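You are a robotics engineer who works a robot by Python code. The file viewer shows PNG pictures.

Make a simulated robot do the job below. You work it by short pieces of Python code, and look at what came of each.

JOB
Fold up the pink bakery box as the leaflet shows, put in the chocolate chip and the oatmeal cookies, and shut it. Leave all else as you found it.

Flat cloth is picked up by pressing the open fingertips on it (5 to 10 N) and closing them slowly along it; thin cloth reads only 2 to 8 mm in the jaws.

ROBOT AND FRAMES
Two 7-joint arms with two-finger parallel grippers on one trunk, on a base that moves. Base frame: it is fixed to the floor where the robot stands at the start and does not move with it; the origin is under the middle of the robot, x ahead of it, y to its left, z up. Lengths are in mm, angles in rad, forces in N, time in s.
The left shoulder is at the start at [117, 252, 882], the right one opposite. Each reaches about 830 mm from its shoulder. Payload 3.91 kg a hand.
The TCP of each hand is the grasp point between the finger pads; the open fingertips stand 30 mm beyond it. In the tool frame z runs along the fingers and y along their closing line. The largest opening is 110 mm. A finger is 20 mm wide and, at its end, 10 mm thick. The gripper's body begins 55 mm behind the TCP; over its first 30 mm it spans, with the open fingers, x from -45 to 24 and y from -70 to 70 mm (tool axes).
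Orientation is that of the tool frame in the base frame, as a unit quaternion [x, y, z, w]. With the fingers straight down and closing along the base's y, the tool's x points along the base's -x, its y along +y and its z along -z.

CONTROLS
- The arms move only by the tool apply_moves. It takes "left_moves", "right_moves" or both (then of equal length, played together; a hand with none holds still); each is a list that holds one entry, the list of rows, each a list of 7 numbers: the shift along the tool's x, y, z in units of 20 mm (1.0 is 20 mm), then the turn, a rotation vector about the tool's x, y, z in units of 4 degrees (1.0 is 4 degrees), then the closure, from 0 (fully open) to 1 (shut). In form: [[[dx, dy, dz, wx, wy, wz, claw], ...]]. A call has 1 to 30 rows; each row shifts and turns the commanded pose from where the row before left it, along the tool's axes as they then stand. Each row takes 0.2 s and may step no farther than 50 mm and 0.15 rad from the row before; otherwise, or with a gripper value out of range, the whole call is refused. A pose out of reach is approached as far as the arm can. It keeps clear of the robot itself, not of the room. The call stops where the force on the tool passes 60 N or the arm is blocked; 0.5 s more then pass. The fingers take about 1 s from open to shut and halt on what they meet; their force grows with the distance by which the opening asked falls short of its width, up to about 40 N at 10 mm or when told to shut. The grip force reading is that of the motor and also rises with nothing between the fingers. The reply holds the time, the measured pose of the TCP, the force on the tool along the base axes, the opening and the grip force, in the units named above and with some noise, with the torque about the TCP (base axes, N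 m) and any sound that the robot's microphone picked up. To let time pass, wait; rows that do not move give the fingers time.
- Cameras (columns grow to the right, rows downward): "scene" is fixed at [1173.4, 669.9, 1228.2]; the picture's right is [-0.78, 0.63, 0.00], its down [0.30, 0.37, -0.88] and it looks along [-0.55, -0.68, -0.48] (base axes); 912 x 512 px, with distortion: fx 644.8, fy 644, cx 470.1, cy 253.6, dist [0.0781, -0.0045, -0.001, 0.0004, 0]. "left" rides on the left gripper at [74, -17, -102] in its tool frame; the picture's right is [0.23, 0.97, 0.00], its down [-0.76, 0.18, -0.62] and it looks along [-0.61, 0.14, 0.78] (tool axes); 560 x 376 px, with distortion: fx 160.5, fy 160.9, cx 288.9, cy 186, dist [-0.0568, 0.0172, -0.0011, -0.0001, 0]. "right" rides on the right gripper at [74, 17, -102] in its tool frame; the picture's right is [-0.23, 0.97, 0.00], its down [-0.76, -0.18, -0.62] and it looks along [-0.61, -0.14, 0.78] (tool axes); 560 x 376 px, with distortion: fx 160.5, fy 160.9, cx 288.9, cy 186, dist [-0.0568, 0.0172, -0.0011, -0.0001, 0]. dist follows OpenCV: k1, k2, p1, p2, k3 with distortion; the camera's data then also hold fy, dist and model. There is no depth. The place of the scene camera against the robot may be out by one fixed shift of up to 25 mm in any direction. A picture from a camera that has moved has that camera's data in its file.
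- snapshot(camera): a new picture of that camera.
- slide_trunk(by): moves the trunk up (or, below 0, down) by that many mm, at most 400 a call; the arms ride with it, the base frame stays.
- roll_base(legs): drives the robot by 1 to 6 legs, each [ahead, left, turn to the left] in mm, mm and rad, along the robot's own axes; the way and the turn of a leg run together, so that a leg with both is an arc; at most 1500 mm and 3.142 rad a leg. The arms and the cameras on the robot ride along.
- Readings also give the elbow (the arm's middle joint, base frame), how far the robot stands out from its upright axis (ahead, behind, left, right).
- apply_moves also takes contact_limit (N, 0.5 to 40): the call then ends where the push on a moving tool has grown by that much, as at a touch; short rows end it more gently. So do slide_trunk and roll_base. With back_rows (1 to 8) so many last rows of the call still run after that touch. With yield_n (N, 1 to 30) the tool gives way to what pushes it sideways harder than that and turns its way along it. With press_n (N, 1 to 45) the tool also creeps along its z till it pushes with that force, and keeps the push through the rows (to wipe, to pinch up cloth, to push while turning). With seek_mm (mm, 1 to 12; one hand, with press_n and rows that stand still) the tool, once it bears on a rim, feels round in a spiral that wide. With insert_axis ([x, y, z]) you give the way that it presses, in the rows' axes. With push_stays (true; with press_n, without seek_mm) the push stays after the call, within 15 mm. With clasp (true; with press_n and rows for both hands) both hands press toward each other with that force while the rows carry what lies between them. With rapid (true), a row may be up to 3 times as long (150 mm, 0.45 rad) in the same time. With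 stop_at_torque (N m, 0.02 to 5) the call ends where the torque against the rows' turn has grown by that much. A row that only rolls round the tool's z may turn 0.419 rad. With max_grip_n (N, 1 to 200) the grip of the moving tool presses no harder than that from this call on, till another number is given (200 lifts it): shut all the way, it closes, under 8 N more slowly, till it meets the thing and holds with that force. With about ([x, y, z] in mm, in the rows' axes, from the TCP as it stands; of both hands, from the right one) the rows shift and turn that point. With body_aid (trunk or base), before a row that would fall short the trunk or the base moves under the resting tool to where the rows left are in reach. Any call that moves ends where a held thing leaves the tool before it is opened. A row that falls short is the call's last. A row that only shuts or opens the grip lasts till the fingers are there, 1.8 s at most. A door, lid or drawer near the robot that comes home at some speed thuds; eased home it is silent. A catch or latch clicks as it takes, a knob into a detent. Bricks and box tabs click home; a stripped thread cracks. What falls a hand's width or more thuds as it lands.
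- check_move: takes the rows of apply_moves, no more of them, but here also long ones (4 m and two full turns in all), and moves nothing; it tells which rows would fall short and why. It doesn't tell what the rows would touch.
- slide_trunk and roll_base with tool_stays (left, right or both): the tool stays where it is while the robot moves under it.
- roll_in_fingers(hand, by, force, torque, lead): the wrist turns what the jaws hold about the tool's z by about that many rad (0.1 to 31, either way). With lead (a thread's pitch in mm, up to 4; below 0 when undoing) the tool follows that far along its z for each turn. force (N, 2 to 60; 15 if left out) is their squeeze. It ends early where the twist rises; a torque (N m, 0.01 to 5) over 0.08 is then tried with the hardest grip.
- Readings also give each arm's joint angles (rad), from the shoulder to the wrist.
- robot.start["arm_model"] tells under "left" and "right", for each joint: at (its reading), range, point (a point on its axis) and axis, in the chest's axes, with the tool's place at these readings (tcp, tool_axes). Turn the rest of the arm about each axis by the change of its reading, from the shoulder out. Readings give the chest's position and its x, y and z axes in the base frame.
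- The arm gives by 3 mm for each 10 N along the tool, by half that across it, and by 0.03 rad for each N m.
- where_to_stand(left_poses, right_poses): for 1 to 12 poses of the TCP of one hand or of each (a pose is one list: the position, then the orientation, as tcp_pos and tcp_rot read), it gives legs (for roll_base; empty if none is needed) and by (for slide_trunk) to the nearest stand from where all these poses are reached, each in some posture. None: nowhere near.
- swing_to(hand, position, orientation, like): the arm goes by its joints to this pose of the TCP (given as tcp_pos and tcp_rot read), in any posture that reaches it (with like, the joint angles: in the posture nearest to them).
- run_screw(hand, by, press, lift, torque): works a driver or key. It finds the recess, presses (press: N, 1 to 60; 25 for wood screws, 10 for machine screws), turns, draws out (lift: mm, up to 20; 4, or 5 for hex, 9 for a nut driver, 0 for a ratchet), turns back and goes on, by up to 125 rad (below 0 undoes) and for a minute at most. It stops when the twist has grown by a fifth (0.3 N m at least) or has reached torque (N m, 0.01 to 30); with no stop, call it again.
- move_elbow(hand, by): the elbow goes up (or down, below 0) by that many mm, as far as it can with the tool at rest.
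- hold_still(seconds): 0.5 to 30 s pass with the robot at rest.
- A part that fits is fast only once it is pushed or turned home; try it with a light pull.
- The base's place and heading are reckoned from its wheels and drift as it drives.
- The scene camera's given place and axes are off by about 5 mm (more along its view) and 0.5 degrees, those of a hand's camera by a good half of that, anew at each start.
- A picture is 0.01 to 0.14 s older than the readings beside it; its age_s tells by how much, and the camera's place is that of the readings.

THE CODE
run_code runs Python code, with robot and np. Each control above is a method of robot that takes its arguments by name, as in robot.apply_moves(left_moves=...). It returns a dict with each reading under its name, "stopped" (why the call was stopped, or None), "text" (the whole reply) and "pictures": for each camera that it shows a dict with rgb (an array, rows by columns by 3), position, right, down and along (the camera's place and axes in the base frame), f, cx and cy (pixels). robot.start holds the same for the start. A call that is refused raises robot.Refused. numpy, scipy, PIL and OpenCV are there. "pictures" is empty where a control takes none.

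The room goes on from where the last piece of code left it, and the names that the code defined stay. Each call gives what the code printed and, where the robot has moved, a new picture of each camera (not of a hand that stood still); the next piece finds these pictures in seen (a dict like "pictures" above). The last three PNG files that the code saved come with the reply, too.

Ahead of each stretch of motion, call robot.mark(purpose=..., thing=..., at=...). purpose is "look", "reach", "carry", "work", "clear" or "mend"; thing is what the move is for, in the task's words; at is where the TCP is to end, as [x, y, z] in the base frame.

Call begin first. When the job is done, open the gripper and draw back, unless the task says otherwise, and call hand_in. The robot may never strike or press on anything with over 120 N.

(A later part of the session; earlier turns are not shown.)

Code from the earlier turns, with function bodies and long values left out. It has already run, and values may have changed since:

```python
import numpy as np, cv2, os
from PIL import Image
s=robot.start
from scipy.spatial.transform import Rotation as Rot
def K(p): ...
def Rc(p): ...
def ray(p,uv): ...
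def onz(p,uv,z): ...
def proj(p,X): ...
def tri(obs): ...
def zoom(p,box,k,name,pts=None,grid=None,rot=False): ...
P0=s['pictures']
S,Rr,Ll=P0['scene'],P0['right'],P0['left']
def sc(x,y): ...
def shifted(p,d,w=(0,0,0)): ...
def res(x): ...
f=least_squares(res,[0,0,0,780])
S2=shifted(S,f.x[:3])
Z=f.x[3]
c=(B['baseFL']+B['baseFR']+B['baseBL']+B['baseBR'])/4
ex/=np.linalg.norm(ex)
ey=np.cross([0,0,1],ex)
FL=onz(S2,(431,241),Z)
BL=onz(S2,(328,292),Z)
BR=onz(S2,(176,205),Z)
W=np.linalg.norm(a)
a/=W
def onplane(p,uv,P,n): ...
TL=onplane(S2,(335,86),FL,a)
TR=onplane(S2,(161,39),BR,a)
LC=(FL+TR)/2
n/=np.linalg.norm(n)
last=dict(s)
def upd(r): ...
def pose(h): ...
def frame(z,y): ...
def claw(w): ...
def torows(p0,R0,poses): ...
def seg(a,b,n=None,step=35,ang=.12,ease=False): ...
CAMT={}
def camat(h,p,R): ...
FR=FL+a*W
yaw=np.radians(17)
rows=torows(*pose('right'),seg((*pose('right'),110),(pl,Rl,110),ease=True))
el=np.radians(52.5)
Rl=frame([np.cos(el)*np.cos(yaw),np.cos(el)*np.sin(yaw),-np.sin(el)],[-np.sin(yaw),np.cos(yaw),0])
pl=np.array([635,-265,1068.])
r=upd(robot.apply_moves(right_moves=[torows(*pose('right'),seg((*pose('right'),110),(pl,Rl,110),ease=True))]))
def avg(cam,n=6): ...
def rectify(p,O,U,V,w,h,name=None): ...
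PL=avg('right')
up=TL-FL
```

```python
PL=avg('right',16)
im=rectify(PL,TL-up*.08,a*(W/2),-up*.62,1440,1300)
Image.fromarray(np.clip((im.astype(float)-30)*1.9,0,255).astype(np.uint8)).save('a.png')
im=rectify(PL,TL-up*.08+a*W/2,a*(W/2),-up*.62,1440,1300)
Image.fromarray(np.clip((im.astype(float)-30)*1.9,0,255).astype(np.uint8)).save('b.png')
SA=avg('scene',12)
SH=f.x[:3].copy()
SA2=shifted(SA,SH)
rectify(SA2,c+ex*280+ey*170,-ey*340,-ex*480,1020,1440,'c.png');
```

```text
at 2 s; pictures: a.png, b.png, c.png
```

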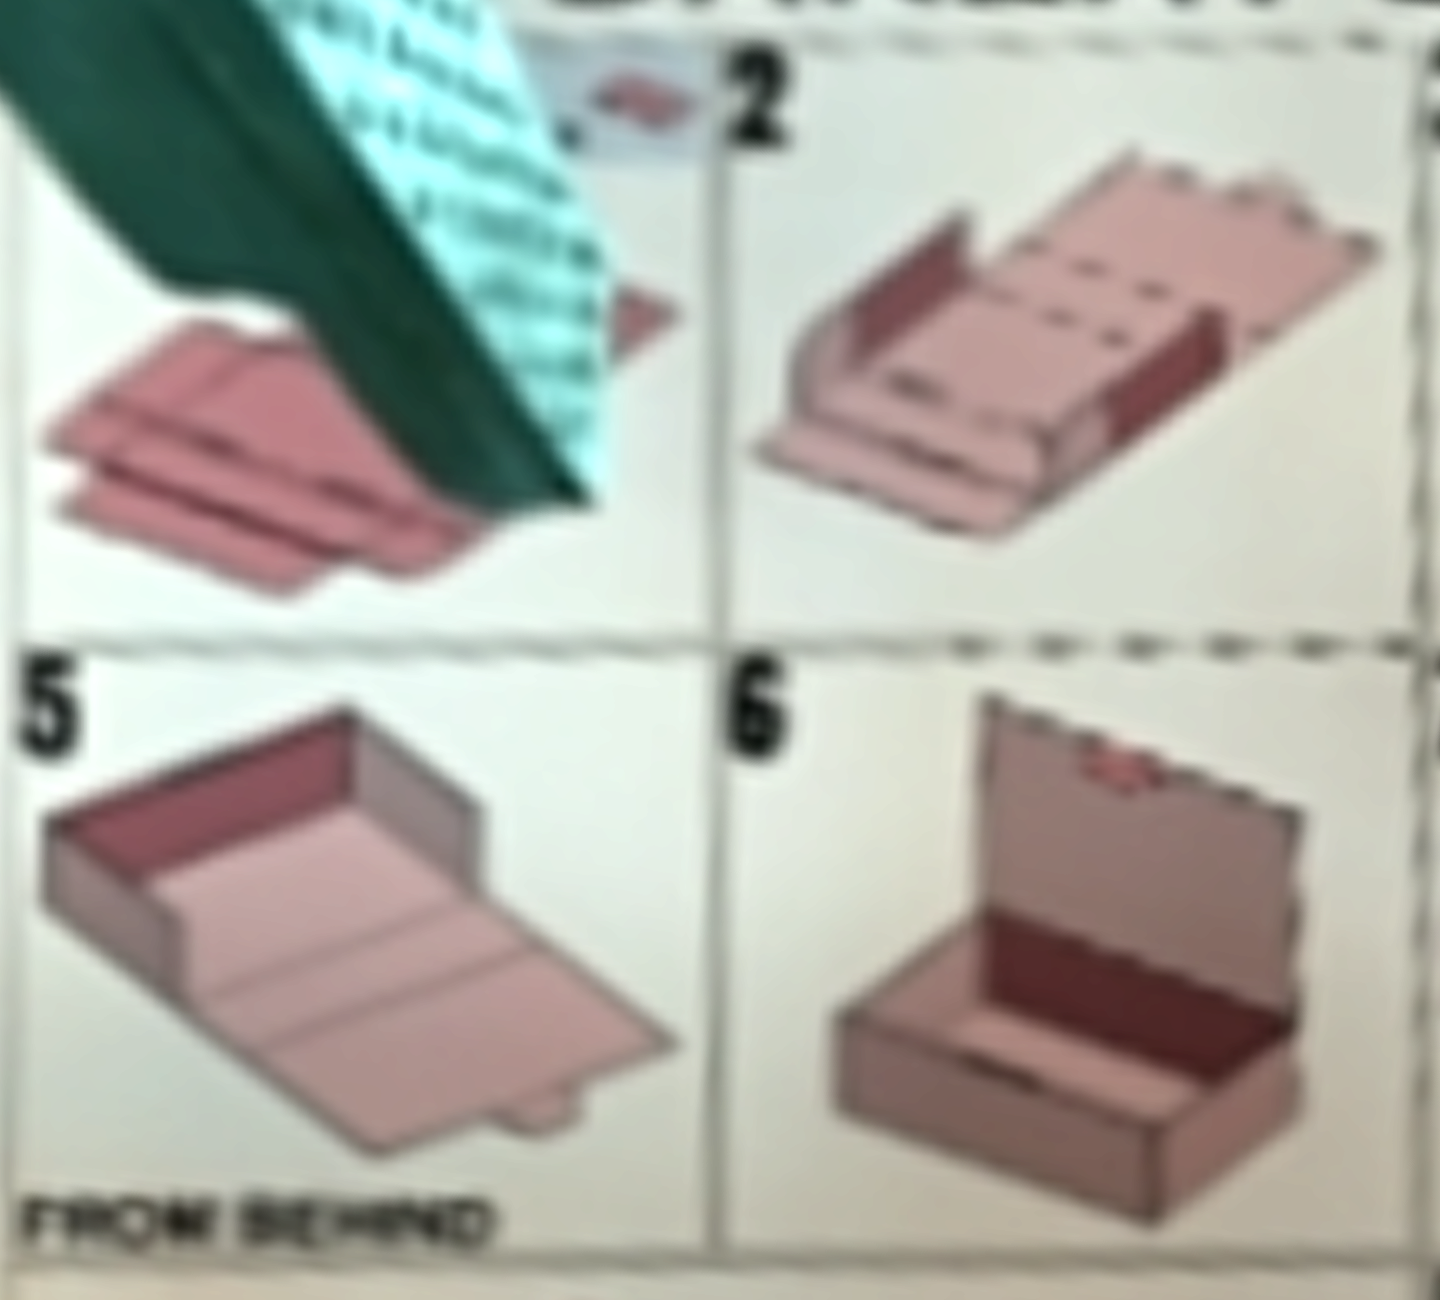

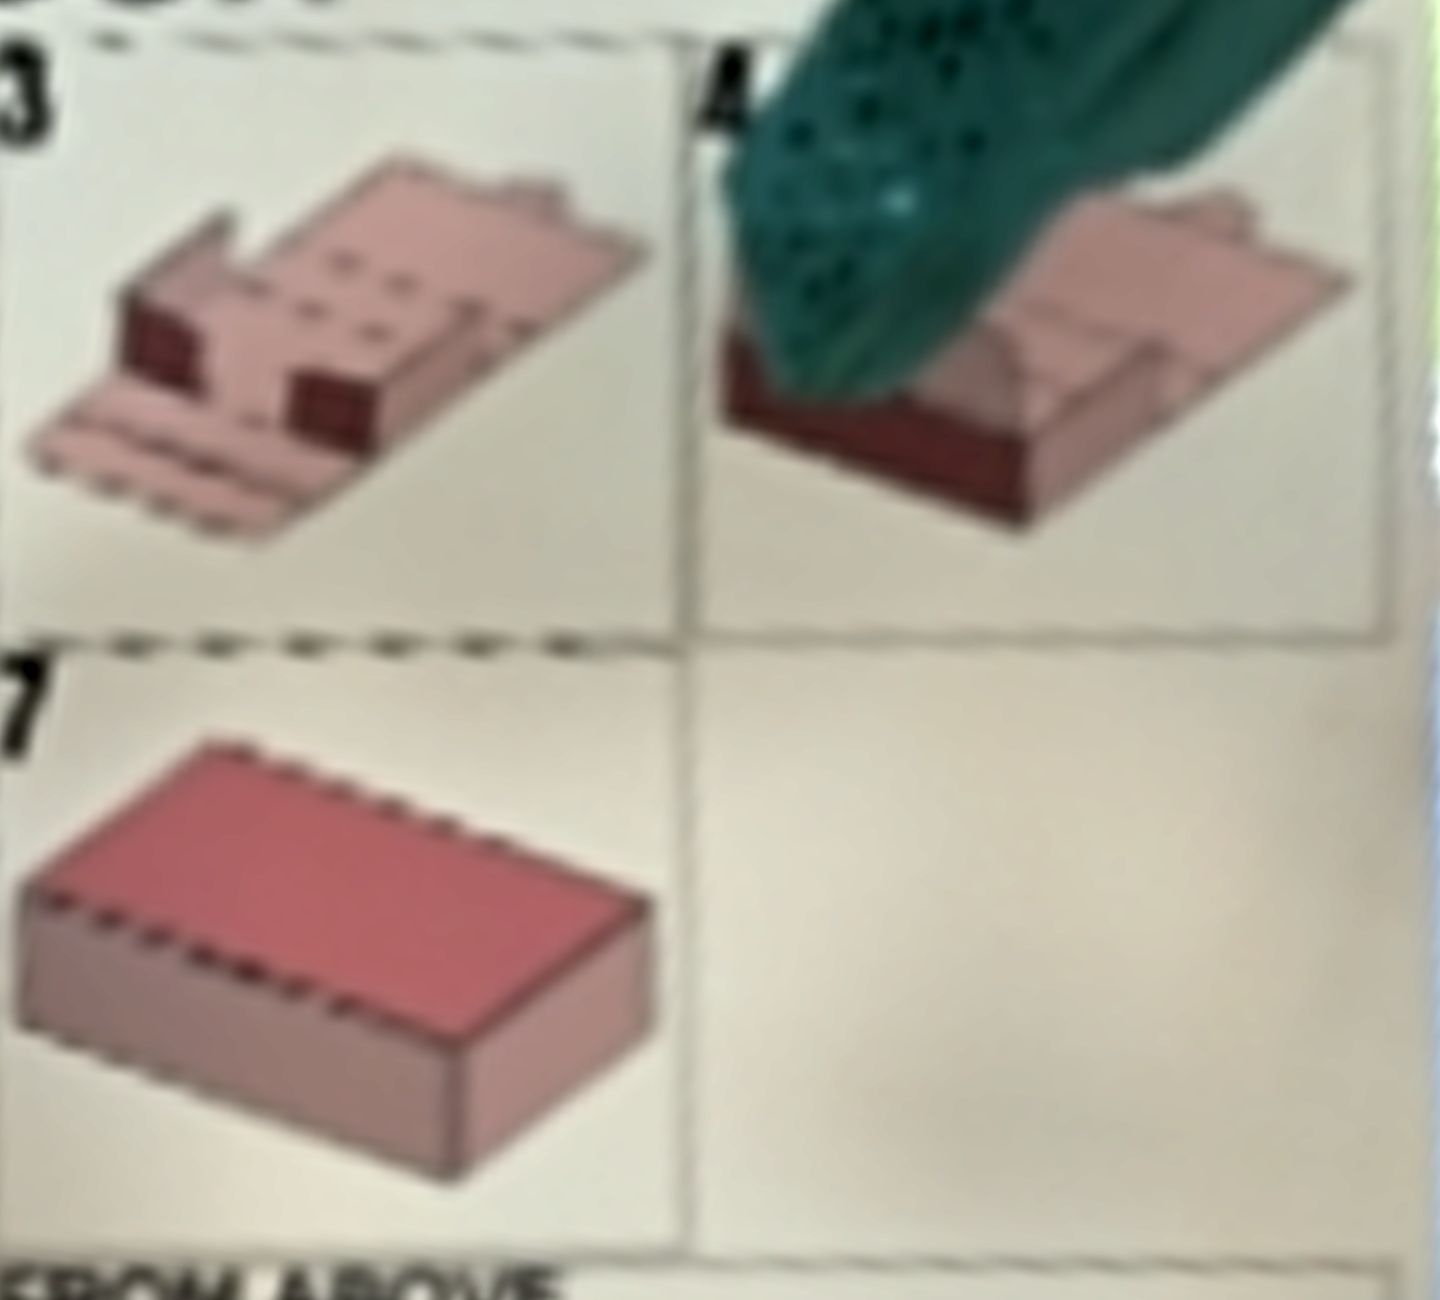

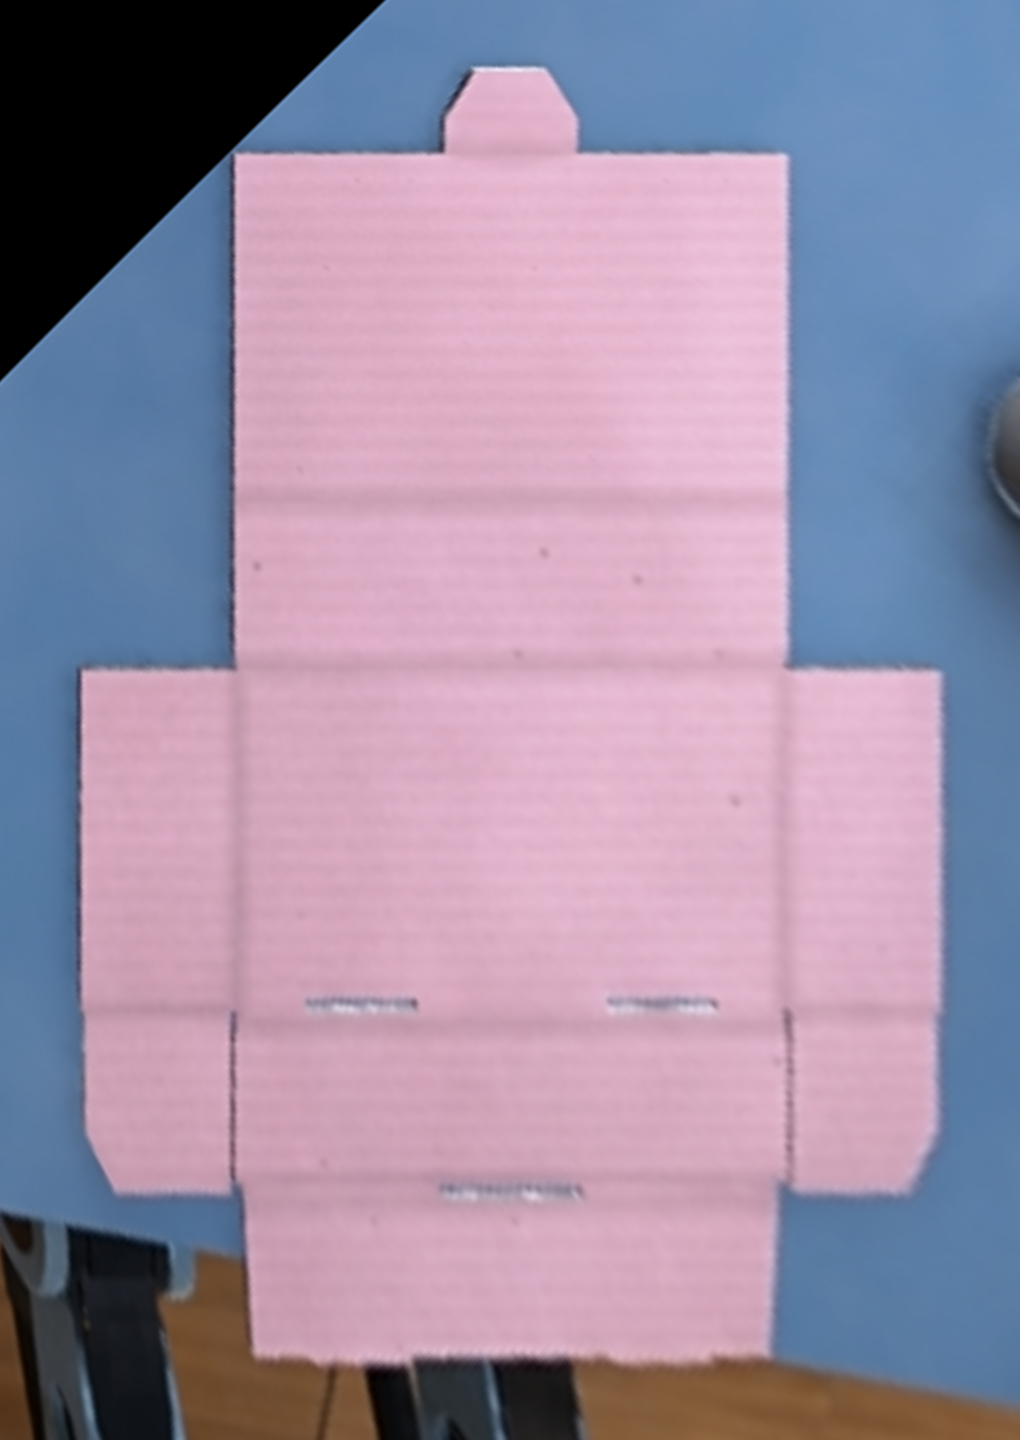

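```python
zoom(SA,(660,0,912,280),5,'a.png',grid=20)
LA=avg('left',8)
zoom(LA,(150,120,420,260),6,'b.png',grid=20)
zoom(SA,(280,0,440,70),10,'c.png',grid=20)
```

```text
at 2 s; pictures: a.png, b.png, c.png
```

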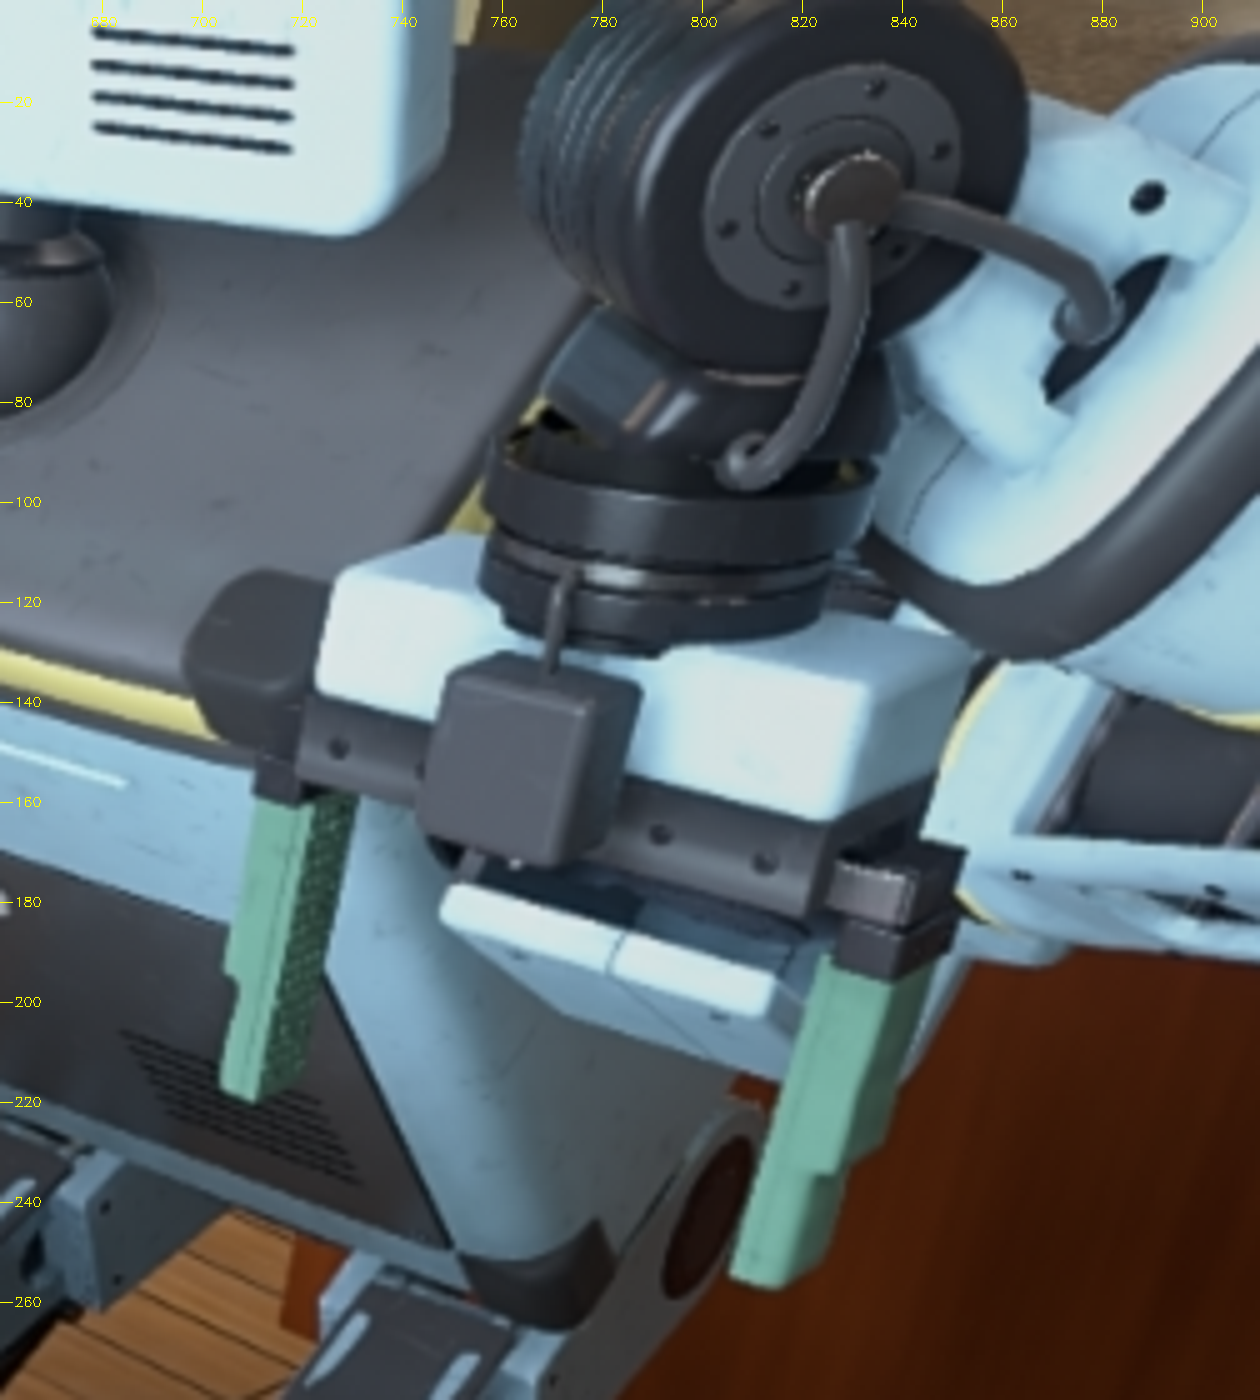

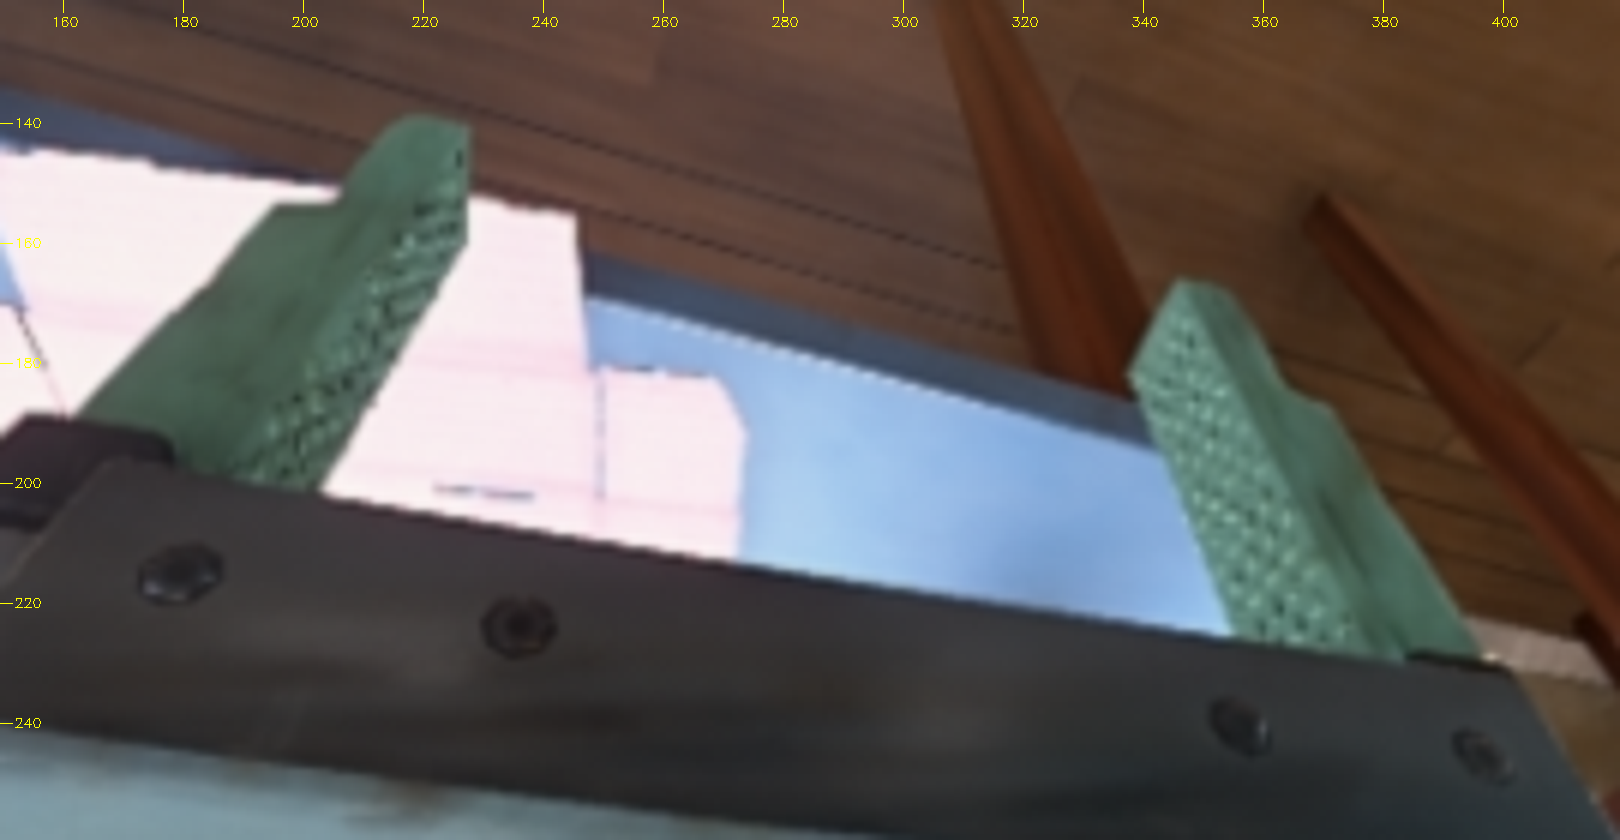

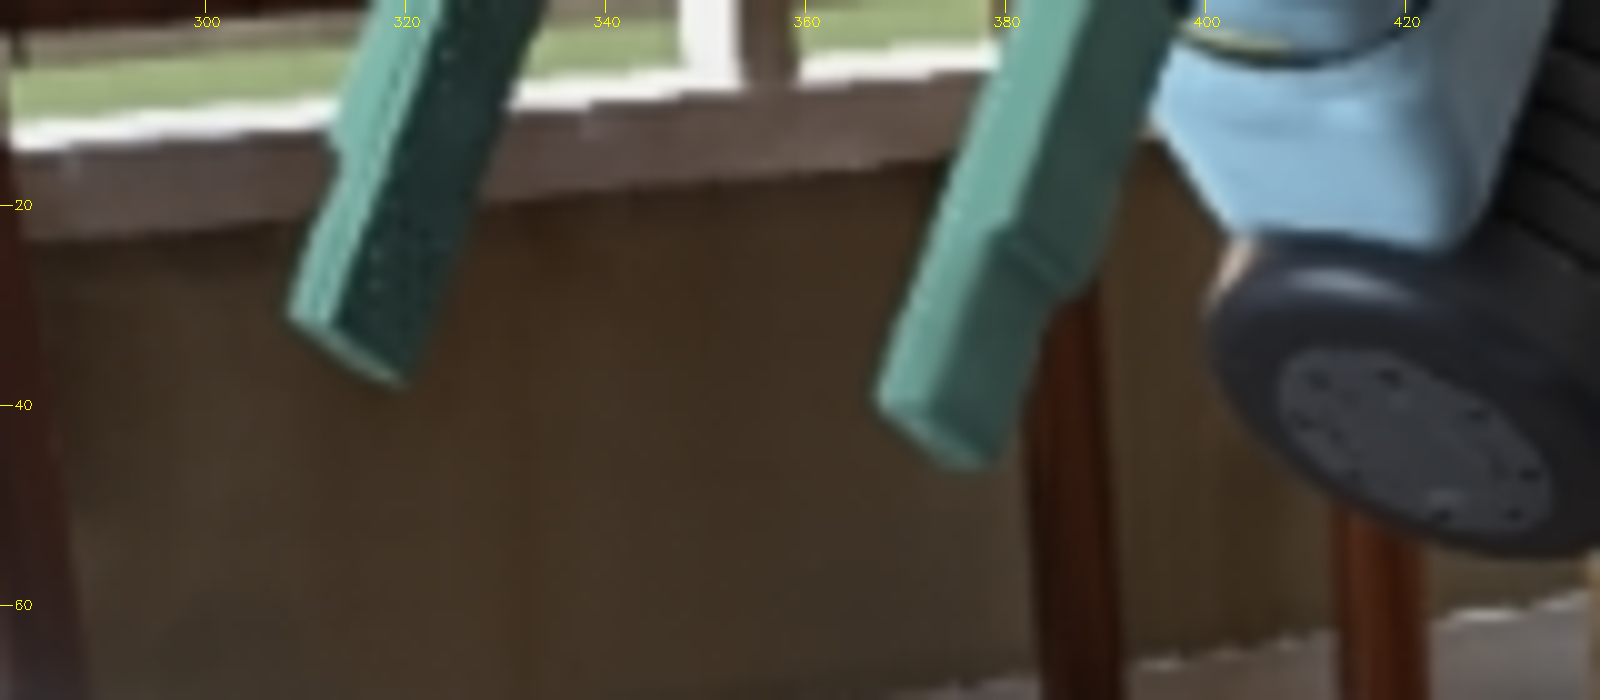

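```python
AM=s['arm_model']
def chest_now(): return np.array(last['chest position'],float),np.array(last['chest axes'],float).T
def _rm(a,t):
    x,y,z=a;c_,s_=np.cos(t),np.sin(t);C=1-c_
    return np.array([[c_+x*x*C,x*y*C-z*s_,x*z*C+y*s_],[y*x*C+z*s_,c_+y*y*C,y*z*C-x*s_],[z*x*C-y*s_,z*y*C+x*s_,c_+z*z*C]])
MD={h:dict(at=np.array(m['at']),rng=np.array(m['range']),pt=np.array(m['point']),ax=np.array(m['axis'])/np.linalg.norm(m['axis'],axis=1)[:,None],tcp=np.array(m['tcp']),T=Rot.from_matrix(np.array(m['tool_axes']).T).as_matrix()) for h,m in AM.items()}
def fk(h,q,ch):
    m=MD[h];t,R=ch[0].copy(),ch[1].copy();P=[];A=[]
    for i in range(7):
        P.append(t+R@m['pt'][i]);A.append(R@m['ax'][i])
        Ri=_rm(m['ax'][i],q[i]-m['at'][i]);t=t+R@(m['pt'][i]-Ri@m['pt'][i]);R=R@Ri
    return t+R@m['tcp'],R@m['T'],np.array(P),np.array(A)
def ik(h,p,R,q0,ch,it=60):
    m=MD[h];q=np.array(q0,float);Rm=R.as_matrix();lo,hi=m['rng'].T
    for k in range(it):
        x,Rx,P,A=fk(h,q,ch);e=np.r_[(p-x)/300,Rot.from_matrix(Rm@Rx.T).as_rotvec()]
        J=np.r_[np.cross(A,x-P).T/300,A.T];Ji=J.T@np.linalg.inv(J@J.T+1e-3*np.eye(6))
        g=np.maximum(0,lo+.35-q)-np.maximum(0,q-hi+.35)
        dq=Ji@e+(np.eye(7)-Ji@J)@g*(.3 if k<it-10 else 0)
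        q=np.clip(q+dq*min(1,.3/max(1e-9,np.abs(dq).max())),lo,hi)
        if np.abs(dq).max()<1e-3: break
    x,Rx,P,A=fk(h,q,ch);return q,np.linalg.norm(p-x)+300*np.linalg.norm(Rot.from_matrix(Rm@Rx.T).as_rotvec()),P
for h in('left','right'): print(fk(h,last[h+'_joint angles'],chest_now())[0],last[h+'_tcp_pos'])
# box frame: origin on the table under the base's middle
BO=np.array([c[0],c[1],779.5]);BR_=Rot.from_euler('z',np.arctan2(ex[1],ex[0]))
def W_(v): return BO+BR_.apply(v)
def B_(v): return BR_.inv().apply(np.array(v)-BO)
DOWN=Rot.from_quat([0,1,0,0])
def ori(yaw=0,side=0,fwd=0):
    "box-frame tool orientation; side>0 leans the wrist to +Y, fwd>0 leans the wrist toward the robot"
    return Rot.from_euler('y',-fwd,degrees=True)*Rot.from_euler('x',-side,degrees=True)*Rot.from_euler('z',yaw,degrees=True)*DOWN
def PT(pt,Rb,w,tool=(0,0,30)):
    "pose that puts the tool point 'tool' at box point pt"
    R=BR_*Rb;return (W_(pt)-R.apply(tool),R,w)
LP=[PT([0,125,0],ori(0,5),40),PT([0,55,40],ori(0,20),40),PT([0,55,2],ori(0,30),0),PT([-190,40,-25],ori(90,0,40),40),PT([-60,30,100],ori(90),40)]
RP=[PT([0,-55,2],ori(0,-30),0),PT([0,-125,0],ori(0,-5),40),PT([0,-55,40],ori(0,-20),40),PT([-110,-90,15],ori(0,0),40),PT([25,-45,2],ori(0,-20),0)]
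fl=lambda L:[[*map(float,p),*map(float,R.as_quat())] for p,R,w in L]
print(robot.where_to_stand(left_poses=fl(LP),right_poses=fl(RP))['text'])
np.set_printoptions(precision=2)
for zc,pit,D in[(896,42,430),(1050,30,450),(1130,20,450),(1130,42,450)]:
    ch=(W_([-D,0,zc-BO[2]]),(BR_*Rot.from_euler('y',pit,degrees=True)).as_matrix());print(zc,pit,D)
    for h,L in(('left',LP),('right',RP)):
        q=MD[h]['at']
        for p,R,w in L:
            q,e,P=ik(h,p,R,q,ch,120);print('  ',h,q,round(e,1),B_(P[3]).round())
```

```text
[483.9 361.8 928.2] [485.2, 360.5, 928.0]
[ 633.7 -265.9 1070.7] [634.0, -266.5, 1069.6]
legs: [[225.0, 225.0, 0.0]]
by: 200.0
896 42 430
   left [ 2.62  0.61 -1.63  1.8   1.88 -1.55  1.2 ] 0.0 [-139.  418.  192.]
   left [ 2.59  0.56 -1.51  1.75  1.97 -1.4   1.22] 0.0 [-130.  404.  189.]
   left [ 2.46  0.67 -1.5   1.85  1.93 -1.21  1.17] 0.0 [-140.  436.  148.]
   left [ 1.98 -0.18 -1.27  2.51  0.83 -2.01  3.  ] 406.0 [-107.  164.    8.]
   left [ 2.82  0.31 -1.53  1.68  2.08 -1.7   2.99] 0.1 [-132.  325.  265.]
   right [ 2.28  0.65 -1.27  1.85 -1.32  1.36 -1.93] 0.0 [-132. -430.  106.]
   right [ 2.48  0.61 -1.45  1.8  -1.34  1.67 -1.91] 0.0 [-130. -417.  159.]
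   right [ 2.46  0.55 -1.34  1.75 -1.27  1.51 -1.88] 0.0 [-121. -400.  157.]
   right [ 2.6   0.53 -1.45  2.11 -1.21  1.67 -1.54] 0.0 [-128. -396.  195.]
   right [ 2.41  0.51 -1.4   1.68 -1.33  1.46 -1.94] 0.0 [-112. -388.  140.]
1050 30 450
   left [ 2.21  0.58 -1.85  1.79  1.66 -1.26  1.18] 0.0 [-140.  411.  287.]
   left [ 2.18  0.56 -1.72  1.78  1.76 -1.13  1.17] 0.0 [-136.  405.  282.]
   left [ 2.04  0.65 -1.71  1.79  1.75 -0.95  1.05] 0.0 [-150.  430.  242.]
   left [ 0.2  -0.14 -0.98  2.49 -0.86 -1.73  1.98] 0.0 [-522.  181.  -54.]
   left [ 1.33 -0.4  -0.06  1.89 -1.61 -2.01  0.83] 573.3 [-191.  120.   70.]
   right [ 1.9   0.66 -1.52  1.79 -1.5   1.07 -2.07] 0.0 [-156. -431.  207.]
   right [ 2.06  0.6  -1.66  1.79 -1.58  1.4  -1.96] 0.0 [-142. -417.  249.]
   right [ 2.04  0.57 -1.54  1.78 -1.49  1.26 -1.95] 0.0 [-137. -407.  244.]
   right [ 2.13  0.54 -1.69  2.14 -1.6   1.47 -1.54] 0.0 [-131. -396.  267.]
   right [ 1.98  0.51 -1.57  1.65 -1.52  1.21 -2.03] 0.0 [-129. -387.  227.]
1130 20 450
   left [ 1.94  0.53 -1.98  1.73  1.56 -1.1   1.19] 0.0 [-130.  397.  338.]
   left [ 1.91  0.53 -1.85  1.74  1.66 -0.97  1.16] 0.0 [-130.  397.  333.]
   left [ 1.77  0.61 -1.82  1.71  1.68 -0.79  0.99] 0.0 [-146.  418.  292.]
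   left [ 0.17  0.16 -1.06  2.33 -0.67 -1.67  2.4 ] 0.0 [-475.  280.   14.]
   left [ 0.83 -0.4  -0.18  1.91 -0.92 -2.01  1.32] 342.6 [-265.  117.   87.]
   right [ 1.68  0.62 -1.7   1.71 -1.53  0.88 -2.14] 0.0 [-153. -422.  270.]
   right [ 1.85  0.56 -1.85  1.73 -1.65  1.19 -1.96] 0.0 [-136. -405.  314.]
   right [ 1.82  0.55 -1.73  1.74 -1.55  1.06 -1.98] 0.0 [-134. -401.  309.]
   right [ 1.9   0.49 -1.91  2.08 -1.76  1.28 -1.52] 0.0 [-125. -384.  328.]
   right [ 1.77  0.47 -1.76  1.58 -1.54  1.   -2.07] 0.0 [-126. -377.  291.]
1130 42 450
   left [ 2.24  0.56 -1.84  1.72  1.5  -1.2   1.17] 0.0 [-139.  404.  309.]
   left [ 2.21  0.55 -1.71  1.73  1.6  -1.07  1.15] 0.0 [-138.  400.  304.]
   left [ 2.07  0.62 -1.68  1.71  1.62 -0.89  1.  ] 0.0 [-156.  421.  266.]
   left [ 0.55  0.14 -1.04  2.34 -0.68 -1.67  2.36] 0.0 [-482.  272.    7.]
   left [ 1.24 -0.4  -0.16  1.9  -0.95 -2.01  1.29] 359.5 [-261.  118.   85.]
   right [ 1.93  0.62 -1.5   1.71 -1.61  1.01 -2.15] 0.0 [-166. -422.  234.]
   right [ 2.1   0.58 -1.65  1.72 -1.74  1.33 -1.99] 0.0 [-147. -410.  274.]
   right [ 2.07  0.56 -1.53  1.73 -1.64  1.2  -1.99] 0.0 [-145. -402.  269.]
   right [ 2.13  0.53 -1.71  2.08 -1.82  1.45 -1.57] 0.0 [-138. -394.  280.]
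   right [ 2.03  0.48 -1.57  1.57 -1.64  1.14 -2.08] 0.0 [-138. -379.  254.]
at 2 s; pictures: scene
```

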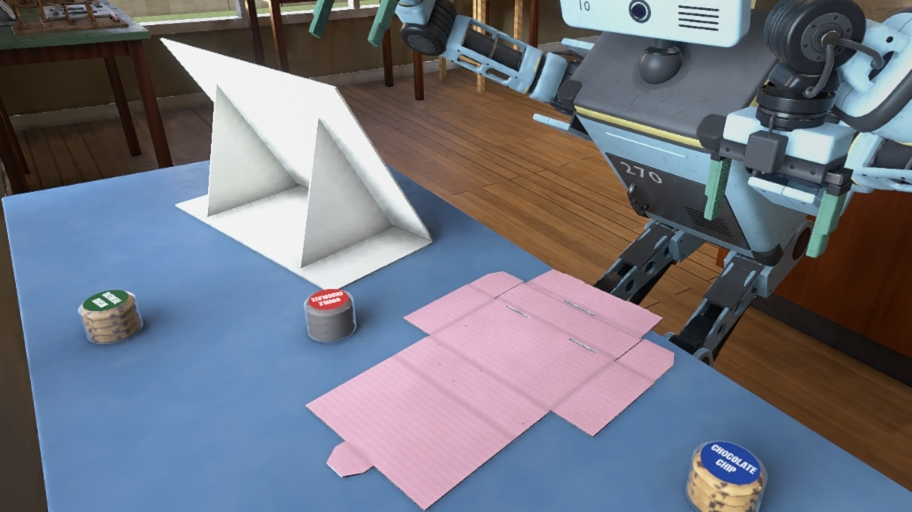

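```python
print('leg feet',onz(LA,(310,114),0),onz(LA,(371,153),0),onz(Rr,(226,117),0),'counter',onz(S2,(820,280),0),onz(S2,(911,315),0))
robot.mark(purpose='reach',thing='pink bakery box',at=W_([0,130,90]).tolist())
r=upd(robot.slide_trunk(by=200));print(r['text'])
```

```text
leg feet [635.2  526.21   0.  ] [ 782.7  1030.27    0.  ] [ 551.83 -528.57    0.  ] counter [-1128.05  -124.56     0.  ] [-1128.88   164.35     0.  ]
clock: 5.3
left_tcp_pos: [485.5, 359.8, 1126.8]
left_tcp_rot: [0.0, 1.0, 0.002, -0.001]
left_force: [-0.3, -0.4, -0.4]
left_ft_torque: [0.02, -0.01, -0.02]
left_gripper_width: 109.7
left_grasp_force: 0.0
left_joint angles: [2.585, 0.995, -1.511, 1.62, 1.869, -2.011, 0.7]
left_elbow: [260.6, 516.8, 1179.6]
right_tcp_pos: [635.3, -265.9, 1265.7]
right_tcp_rot: [-0.14, 0.936, 0.049, 0.318]
right_force: [0.4, 1.1, 0.2]
right_ft_torque: [-0.01, -0.02, 0.0]
right_gripper_width: 109.8
right_grasp_force: 0.1
right_joint angles: [2.506, 0.611, -1.115, 1.192, -1.714, 1.698, -2.845]
right_elbow: [335.2, -422.5, 1206.3]
trunk travel left (down, up): [-347.0, 168.0]
robot x, y, heading: [-1.0, 0.7, 0.0]
stands out: [679.0, 307.0, 583.0, 498.0]
chest position: [56.2, -0.0, 1093.9]
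chest axes: [[0.8579, 0.0, -0.5138], [0.0, 1.0, 0.0], [0.5138, 0.0, 0.8579]]
at 5 s; pictures: scene, right, left
```

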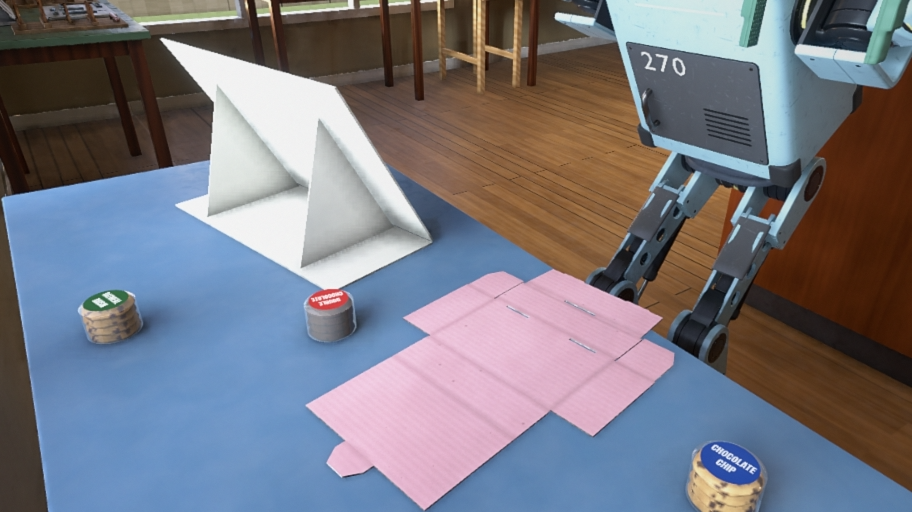

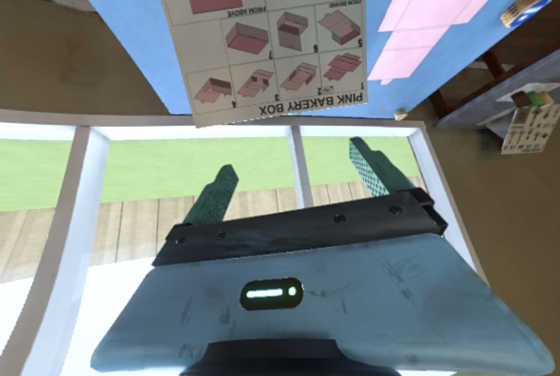

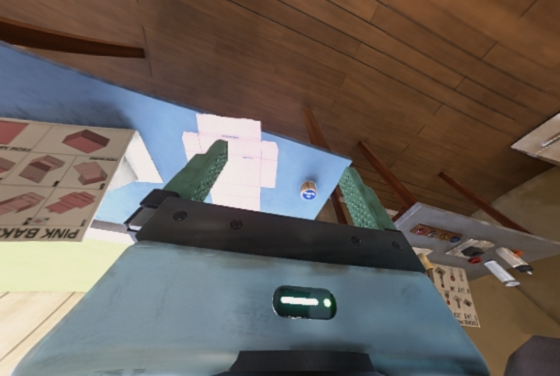

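```python
PR2=avg('right',10);PL2=avg('left',10)
im=rectify(PR2,TL-a*10+up*.03,a*(W+20),-up*.75,1500,780)
Image.fromarray(np.clip((im.astype(float)-30)*1.9,0,255).astype(np.uint8)).save('a.png')
print(proj(PR2,[[1085,-98,800],[885,65,800]]))
zoom(PL2,(160,90,380,240),6,'b.png',grid=20)
print('table corner',onz(PL2,(352,161),780),onz(PL2,(314,220),780))
S3=shifted(avg('scene',3),SH)
for uv in[(672,335),(690,310)]: print('knee',onplane(S3,uv,np.array([0,130,0]),np.array([0,1,0])))
for uv in[(690,52),(705,150)]: print('belly',onplane(S3,uv,np.array([0,0,0]),np.array([0,1,0])))
```

```text
[[299.84 106.49]
 [356.41  62.69]]
table corner [614.6  600.81 780.  ] [918.55 574.73 780.  ]
knee [232.44 130.   513.68]
knee [185.39 130.   550.56]
belly [123.17   0.   997.87]
belly [ 13.54   0.   794.26]
at 5 s; pictures: a.png, b.png
```

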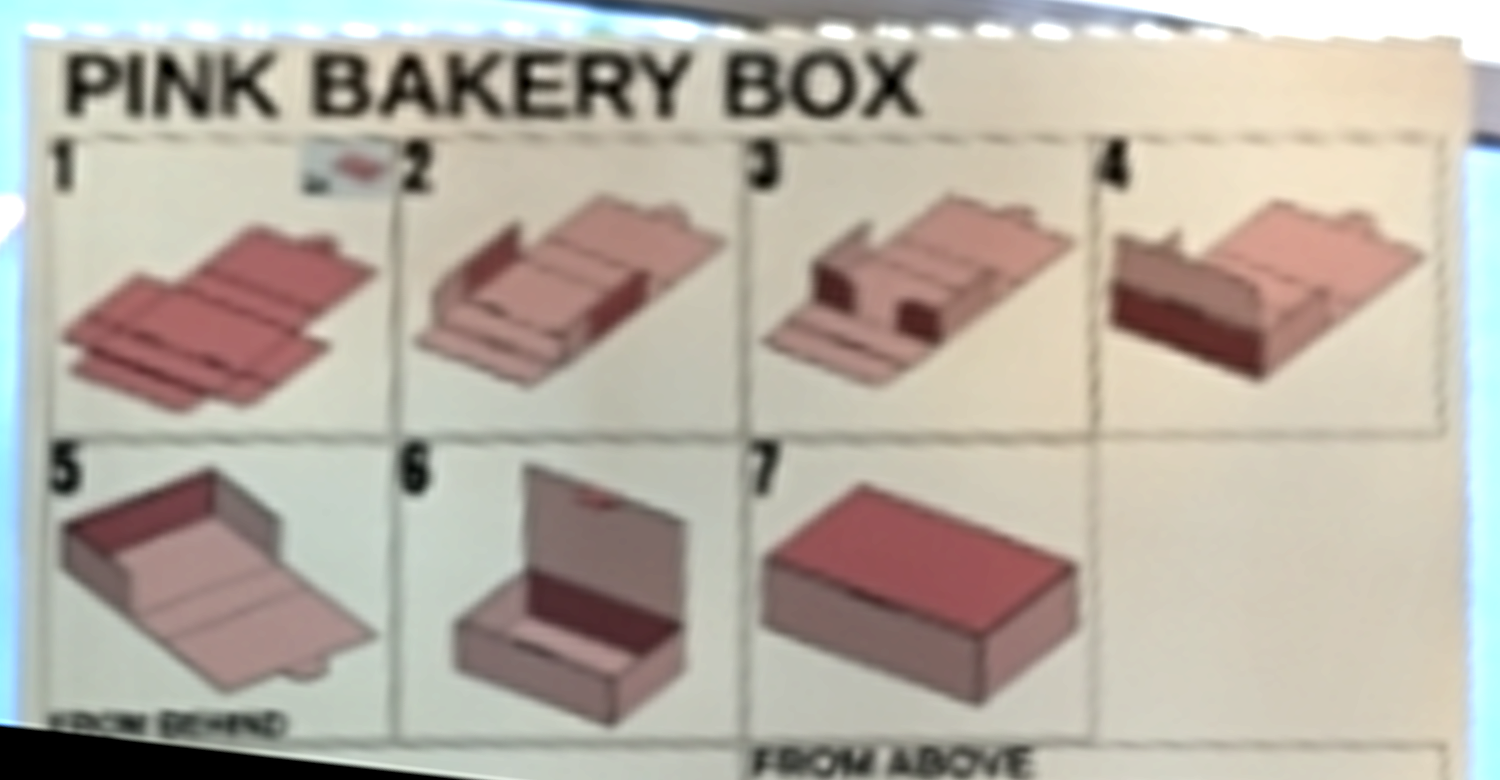

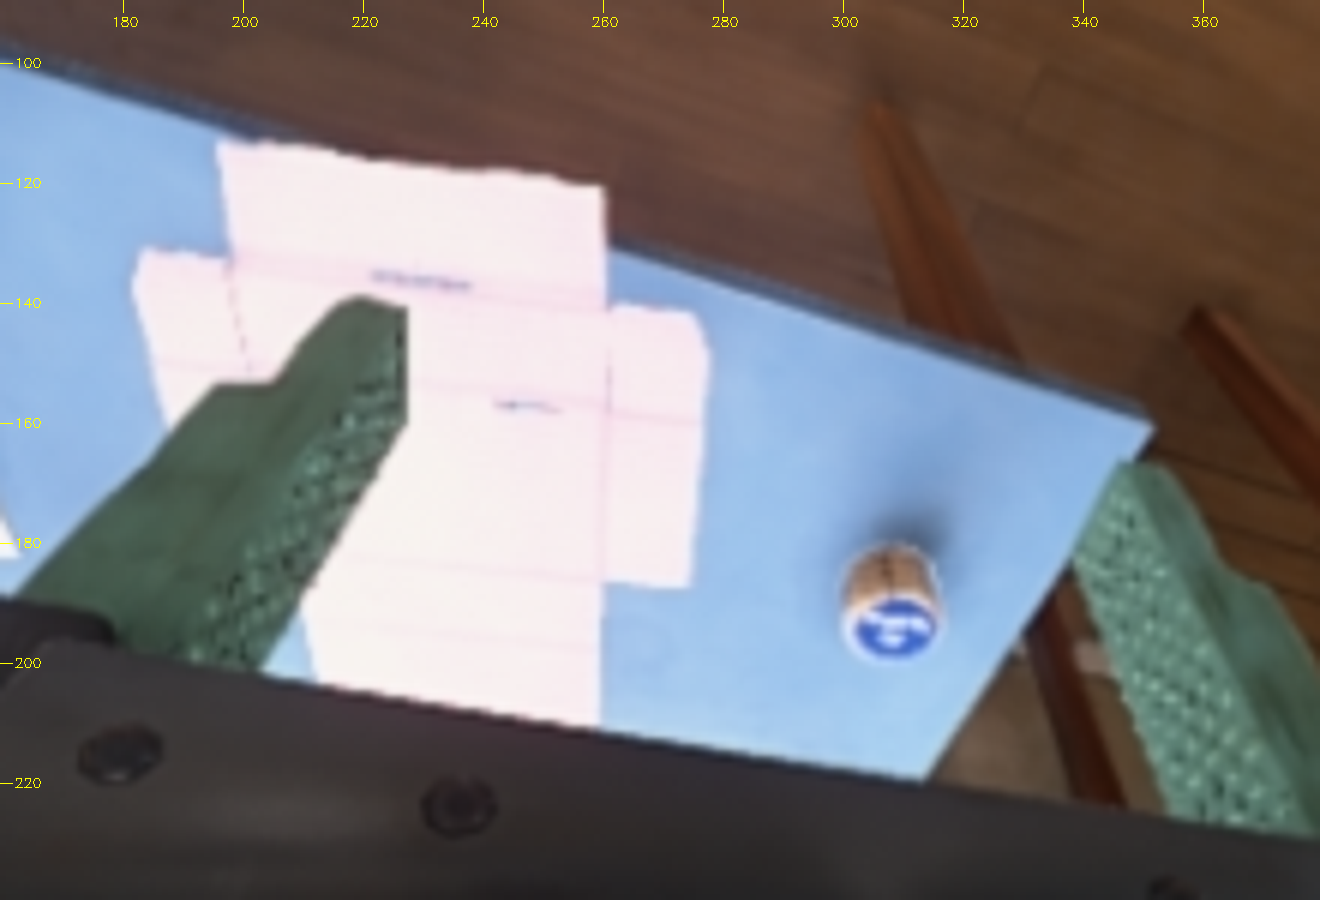

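```python
print(onz(PR2,(402,115),802))
zoom(PR2,(380,95,430,135),20,'a.png',grid=10)
g=onz(SA2,(105.5,299.7),822.5);print(g)
ims=[]
for ang in(0,90,180,270):
    u=Rot.from_euler('z',ang+10,degrees=True).apply([1,0,0]);v=np.cross(u,[0,0,1])
    ims.append(rectify(SA2,g-u*35-v*35,u*70,v*70,350,350))
Image.fromarray(np.hstack(ims)).save('b.png')
```

```text
[1162.07  496.91  802.  ]
[1081.77 -103.52  822.5 ]
at 5 s; pictures: a.png, b.png
```

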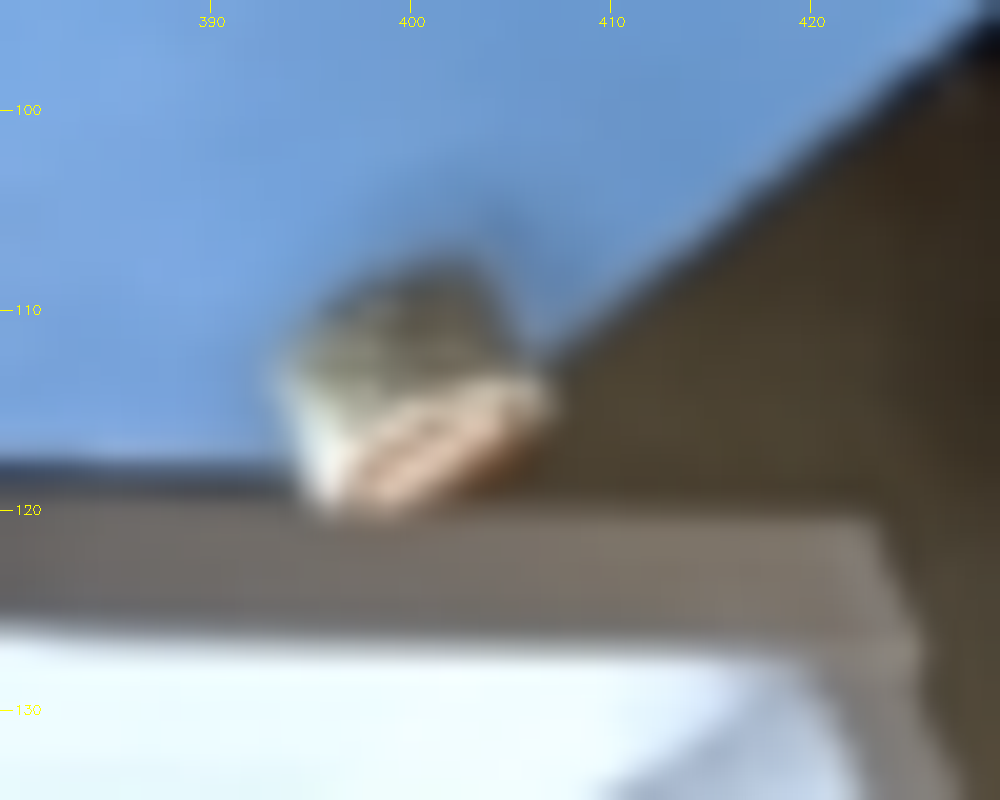

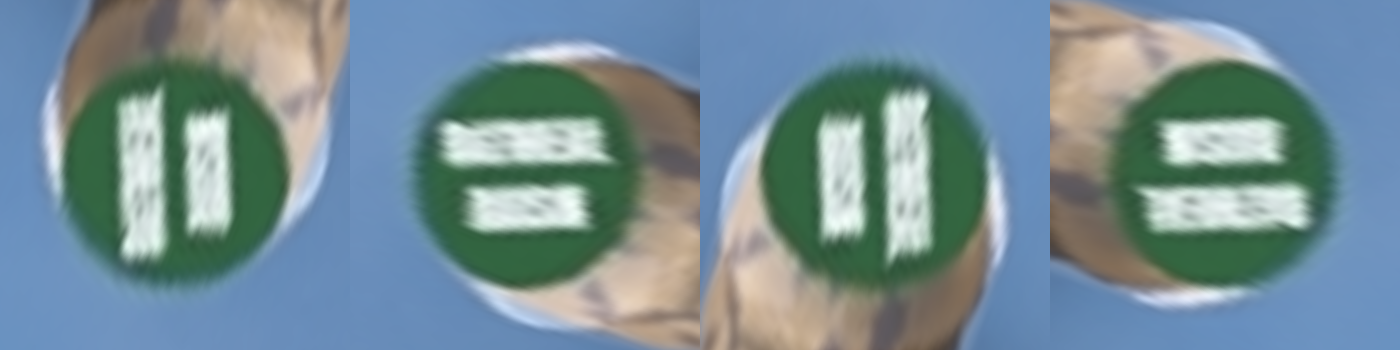

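```python
LP=[PT([0,125,0],ori(0,5),40),PT([0,55,40],ori(0,20),40),PT([0,55,2],ori(0,30),0),PT([-190,40,-25],ori(-90,0,40),40),PT([-60,30,100],ori(-90),40),PT([-55,10,20],ori(-90),40)]
for D in(460,):
    ch=(W_([-D,0,1094-BO[2]]),(BR_*Rot.from_euler('y',30.9,degrees=True)).as_matrix());ok=True
    for h,L in(('left',LP),('right',RP)):
        q=last[h+'_joint angles']
        for p,R,w in L:
            q,e,P=ik(h,p,R,q,ch,120);print('  ',h,q,round(e,1),B_(P[3]).round());ok&=e<1
if ok:
    th=np.arctan2(ex[1],ex[0]);d=W_([-516,0,0])[:2]-np.array(last['robot x, y, heading'][:2])
    v=Rot.from_euler('z',-th/2).apply([*d,0])
    robot.mark(purpose='reach',thing='pink bakery box',at=W_([0,130,90]).tolist())
    r=upd(robot.roll_base(legs=[[float(v[0]),float(v[1]),float(th)]]));print(r['text'])
```

```text
left [ 2.06  0.57 -1.76  1.72  1.53 -1.29  1.15] 0.0 [-148.  407.  284.]
   left [ 2.03  0.55 -1.64  1.72  1.63 -1.15  1.14] 0.0 [-145.  401.  279.]
   left [ 1.89  0.63 -1.61  1.71  1.65 -0.97  1.  ] 0.0 [-163.  423.  241.]
   left [ 2.13 -0.09 -2.25  2.4   0.71 -1.73  1.09] 0.0 [-113.  198.  293.]
   left [ 2.45  0.28 -1.91  1.81  1.84 -1.27 -0.14] 0.0 [-131.  318.  404.]
   left [ 2.31  0.19 -2.    1.73  1.72 -1.16 -0.11] 0.0 [-115.  288.  359.]
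   right [ 1.65  0.6  -1.29  1.71 -1.66  1.18 -2.14] 0.0 [-178. -417.  184.]
   right [ 1.82  0.58 -1.43  1.72 -1.78  1.5  -2.02] 0.0 [-159. -409.  223.]
   right [ 1.79  0.53 -1.32  1.72 -1.68  1.37 -2.01] 0.0 [-154. -396.  217.]
   right [ 1.84  0.53 -1.5   2.08 -1.81  1.63 -1.61] 0.0 [-152. -396.  225.]
   right [ 1.76  0.47 -1.36  1.57 -1.71  1.31 -2.1 ] 0.0 [-149. -375.  204.]
clock: 7.7
left_tcp_pos: [663.4, 583.2, 1128.2]
left_tcp_rot: [-0.051, 0.999, 0.0, 0.0]
left_force: [0.0, 0.9, 0.4]
left_ft_torque: [0.0, 0.01, 0.01]
left_gripper_width: 109.7
left_grasp_force: 0.1
left_joint angles: [2.585, 0.993, -1.51, 1.614, 1.873, -2.012, 0.696]
left_elbow: [419.8, 714.1, 1180.8]
right_tcp_pos: [876.3, -24.6, 1267.1]
right_tcp_rot: [-0.186, 0.928, 0.065, 0.315]
right_force: [-0.1, 0.1, -0.4]
right_ft_torque: [0.03, 0.03, 0.0]
right_gripper_width: 109.8
right_grasp_force: 0.1
right_joint angles: [2.508, 0.609, -1.115, 1.192, -1.714, 1.698, -2.847]
right_elbow: [595.8, -209.4, 1205.9]
trunk travel left (down, up): [-347.0, 167.0]
robot x, y, heading: [216.8, 174.2, 0.097]
stands out: [679.0, 306.0, 583.0, 498.0]
chest position: [273.6, 180.2, 1093.6]
chest axes: [[0.8533, 0.0872, -0.5141], [-0.1018, 0.9948, -0.0003], [0.5114, 0.0526, 0.8577]]
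at 8 s; pictures: scene, right, left
```

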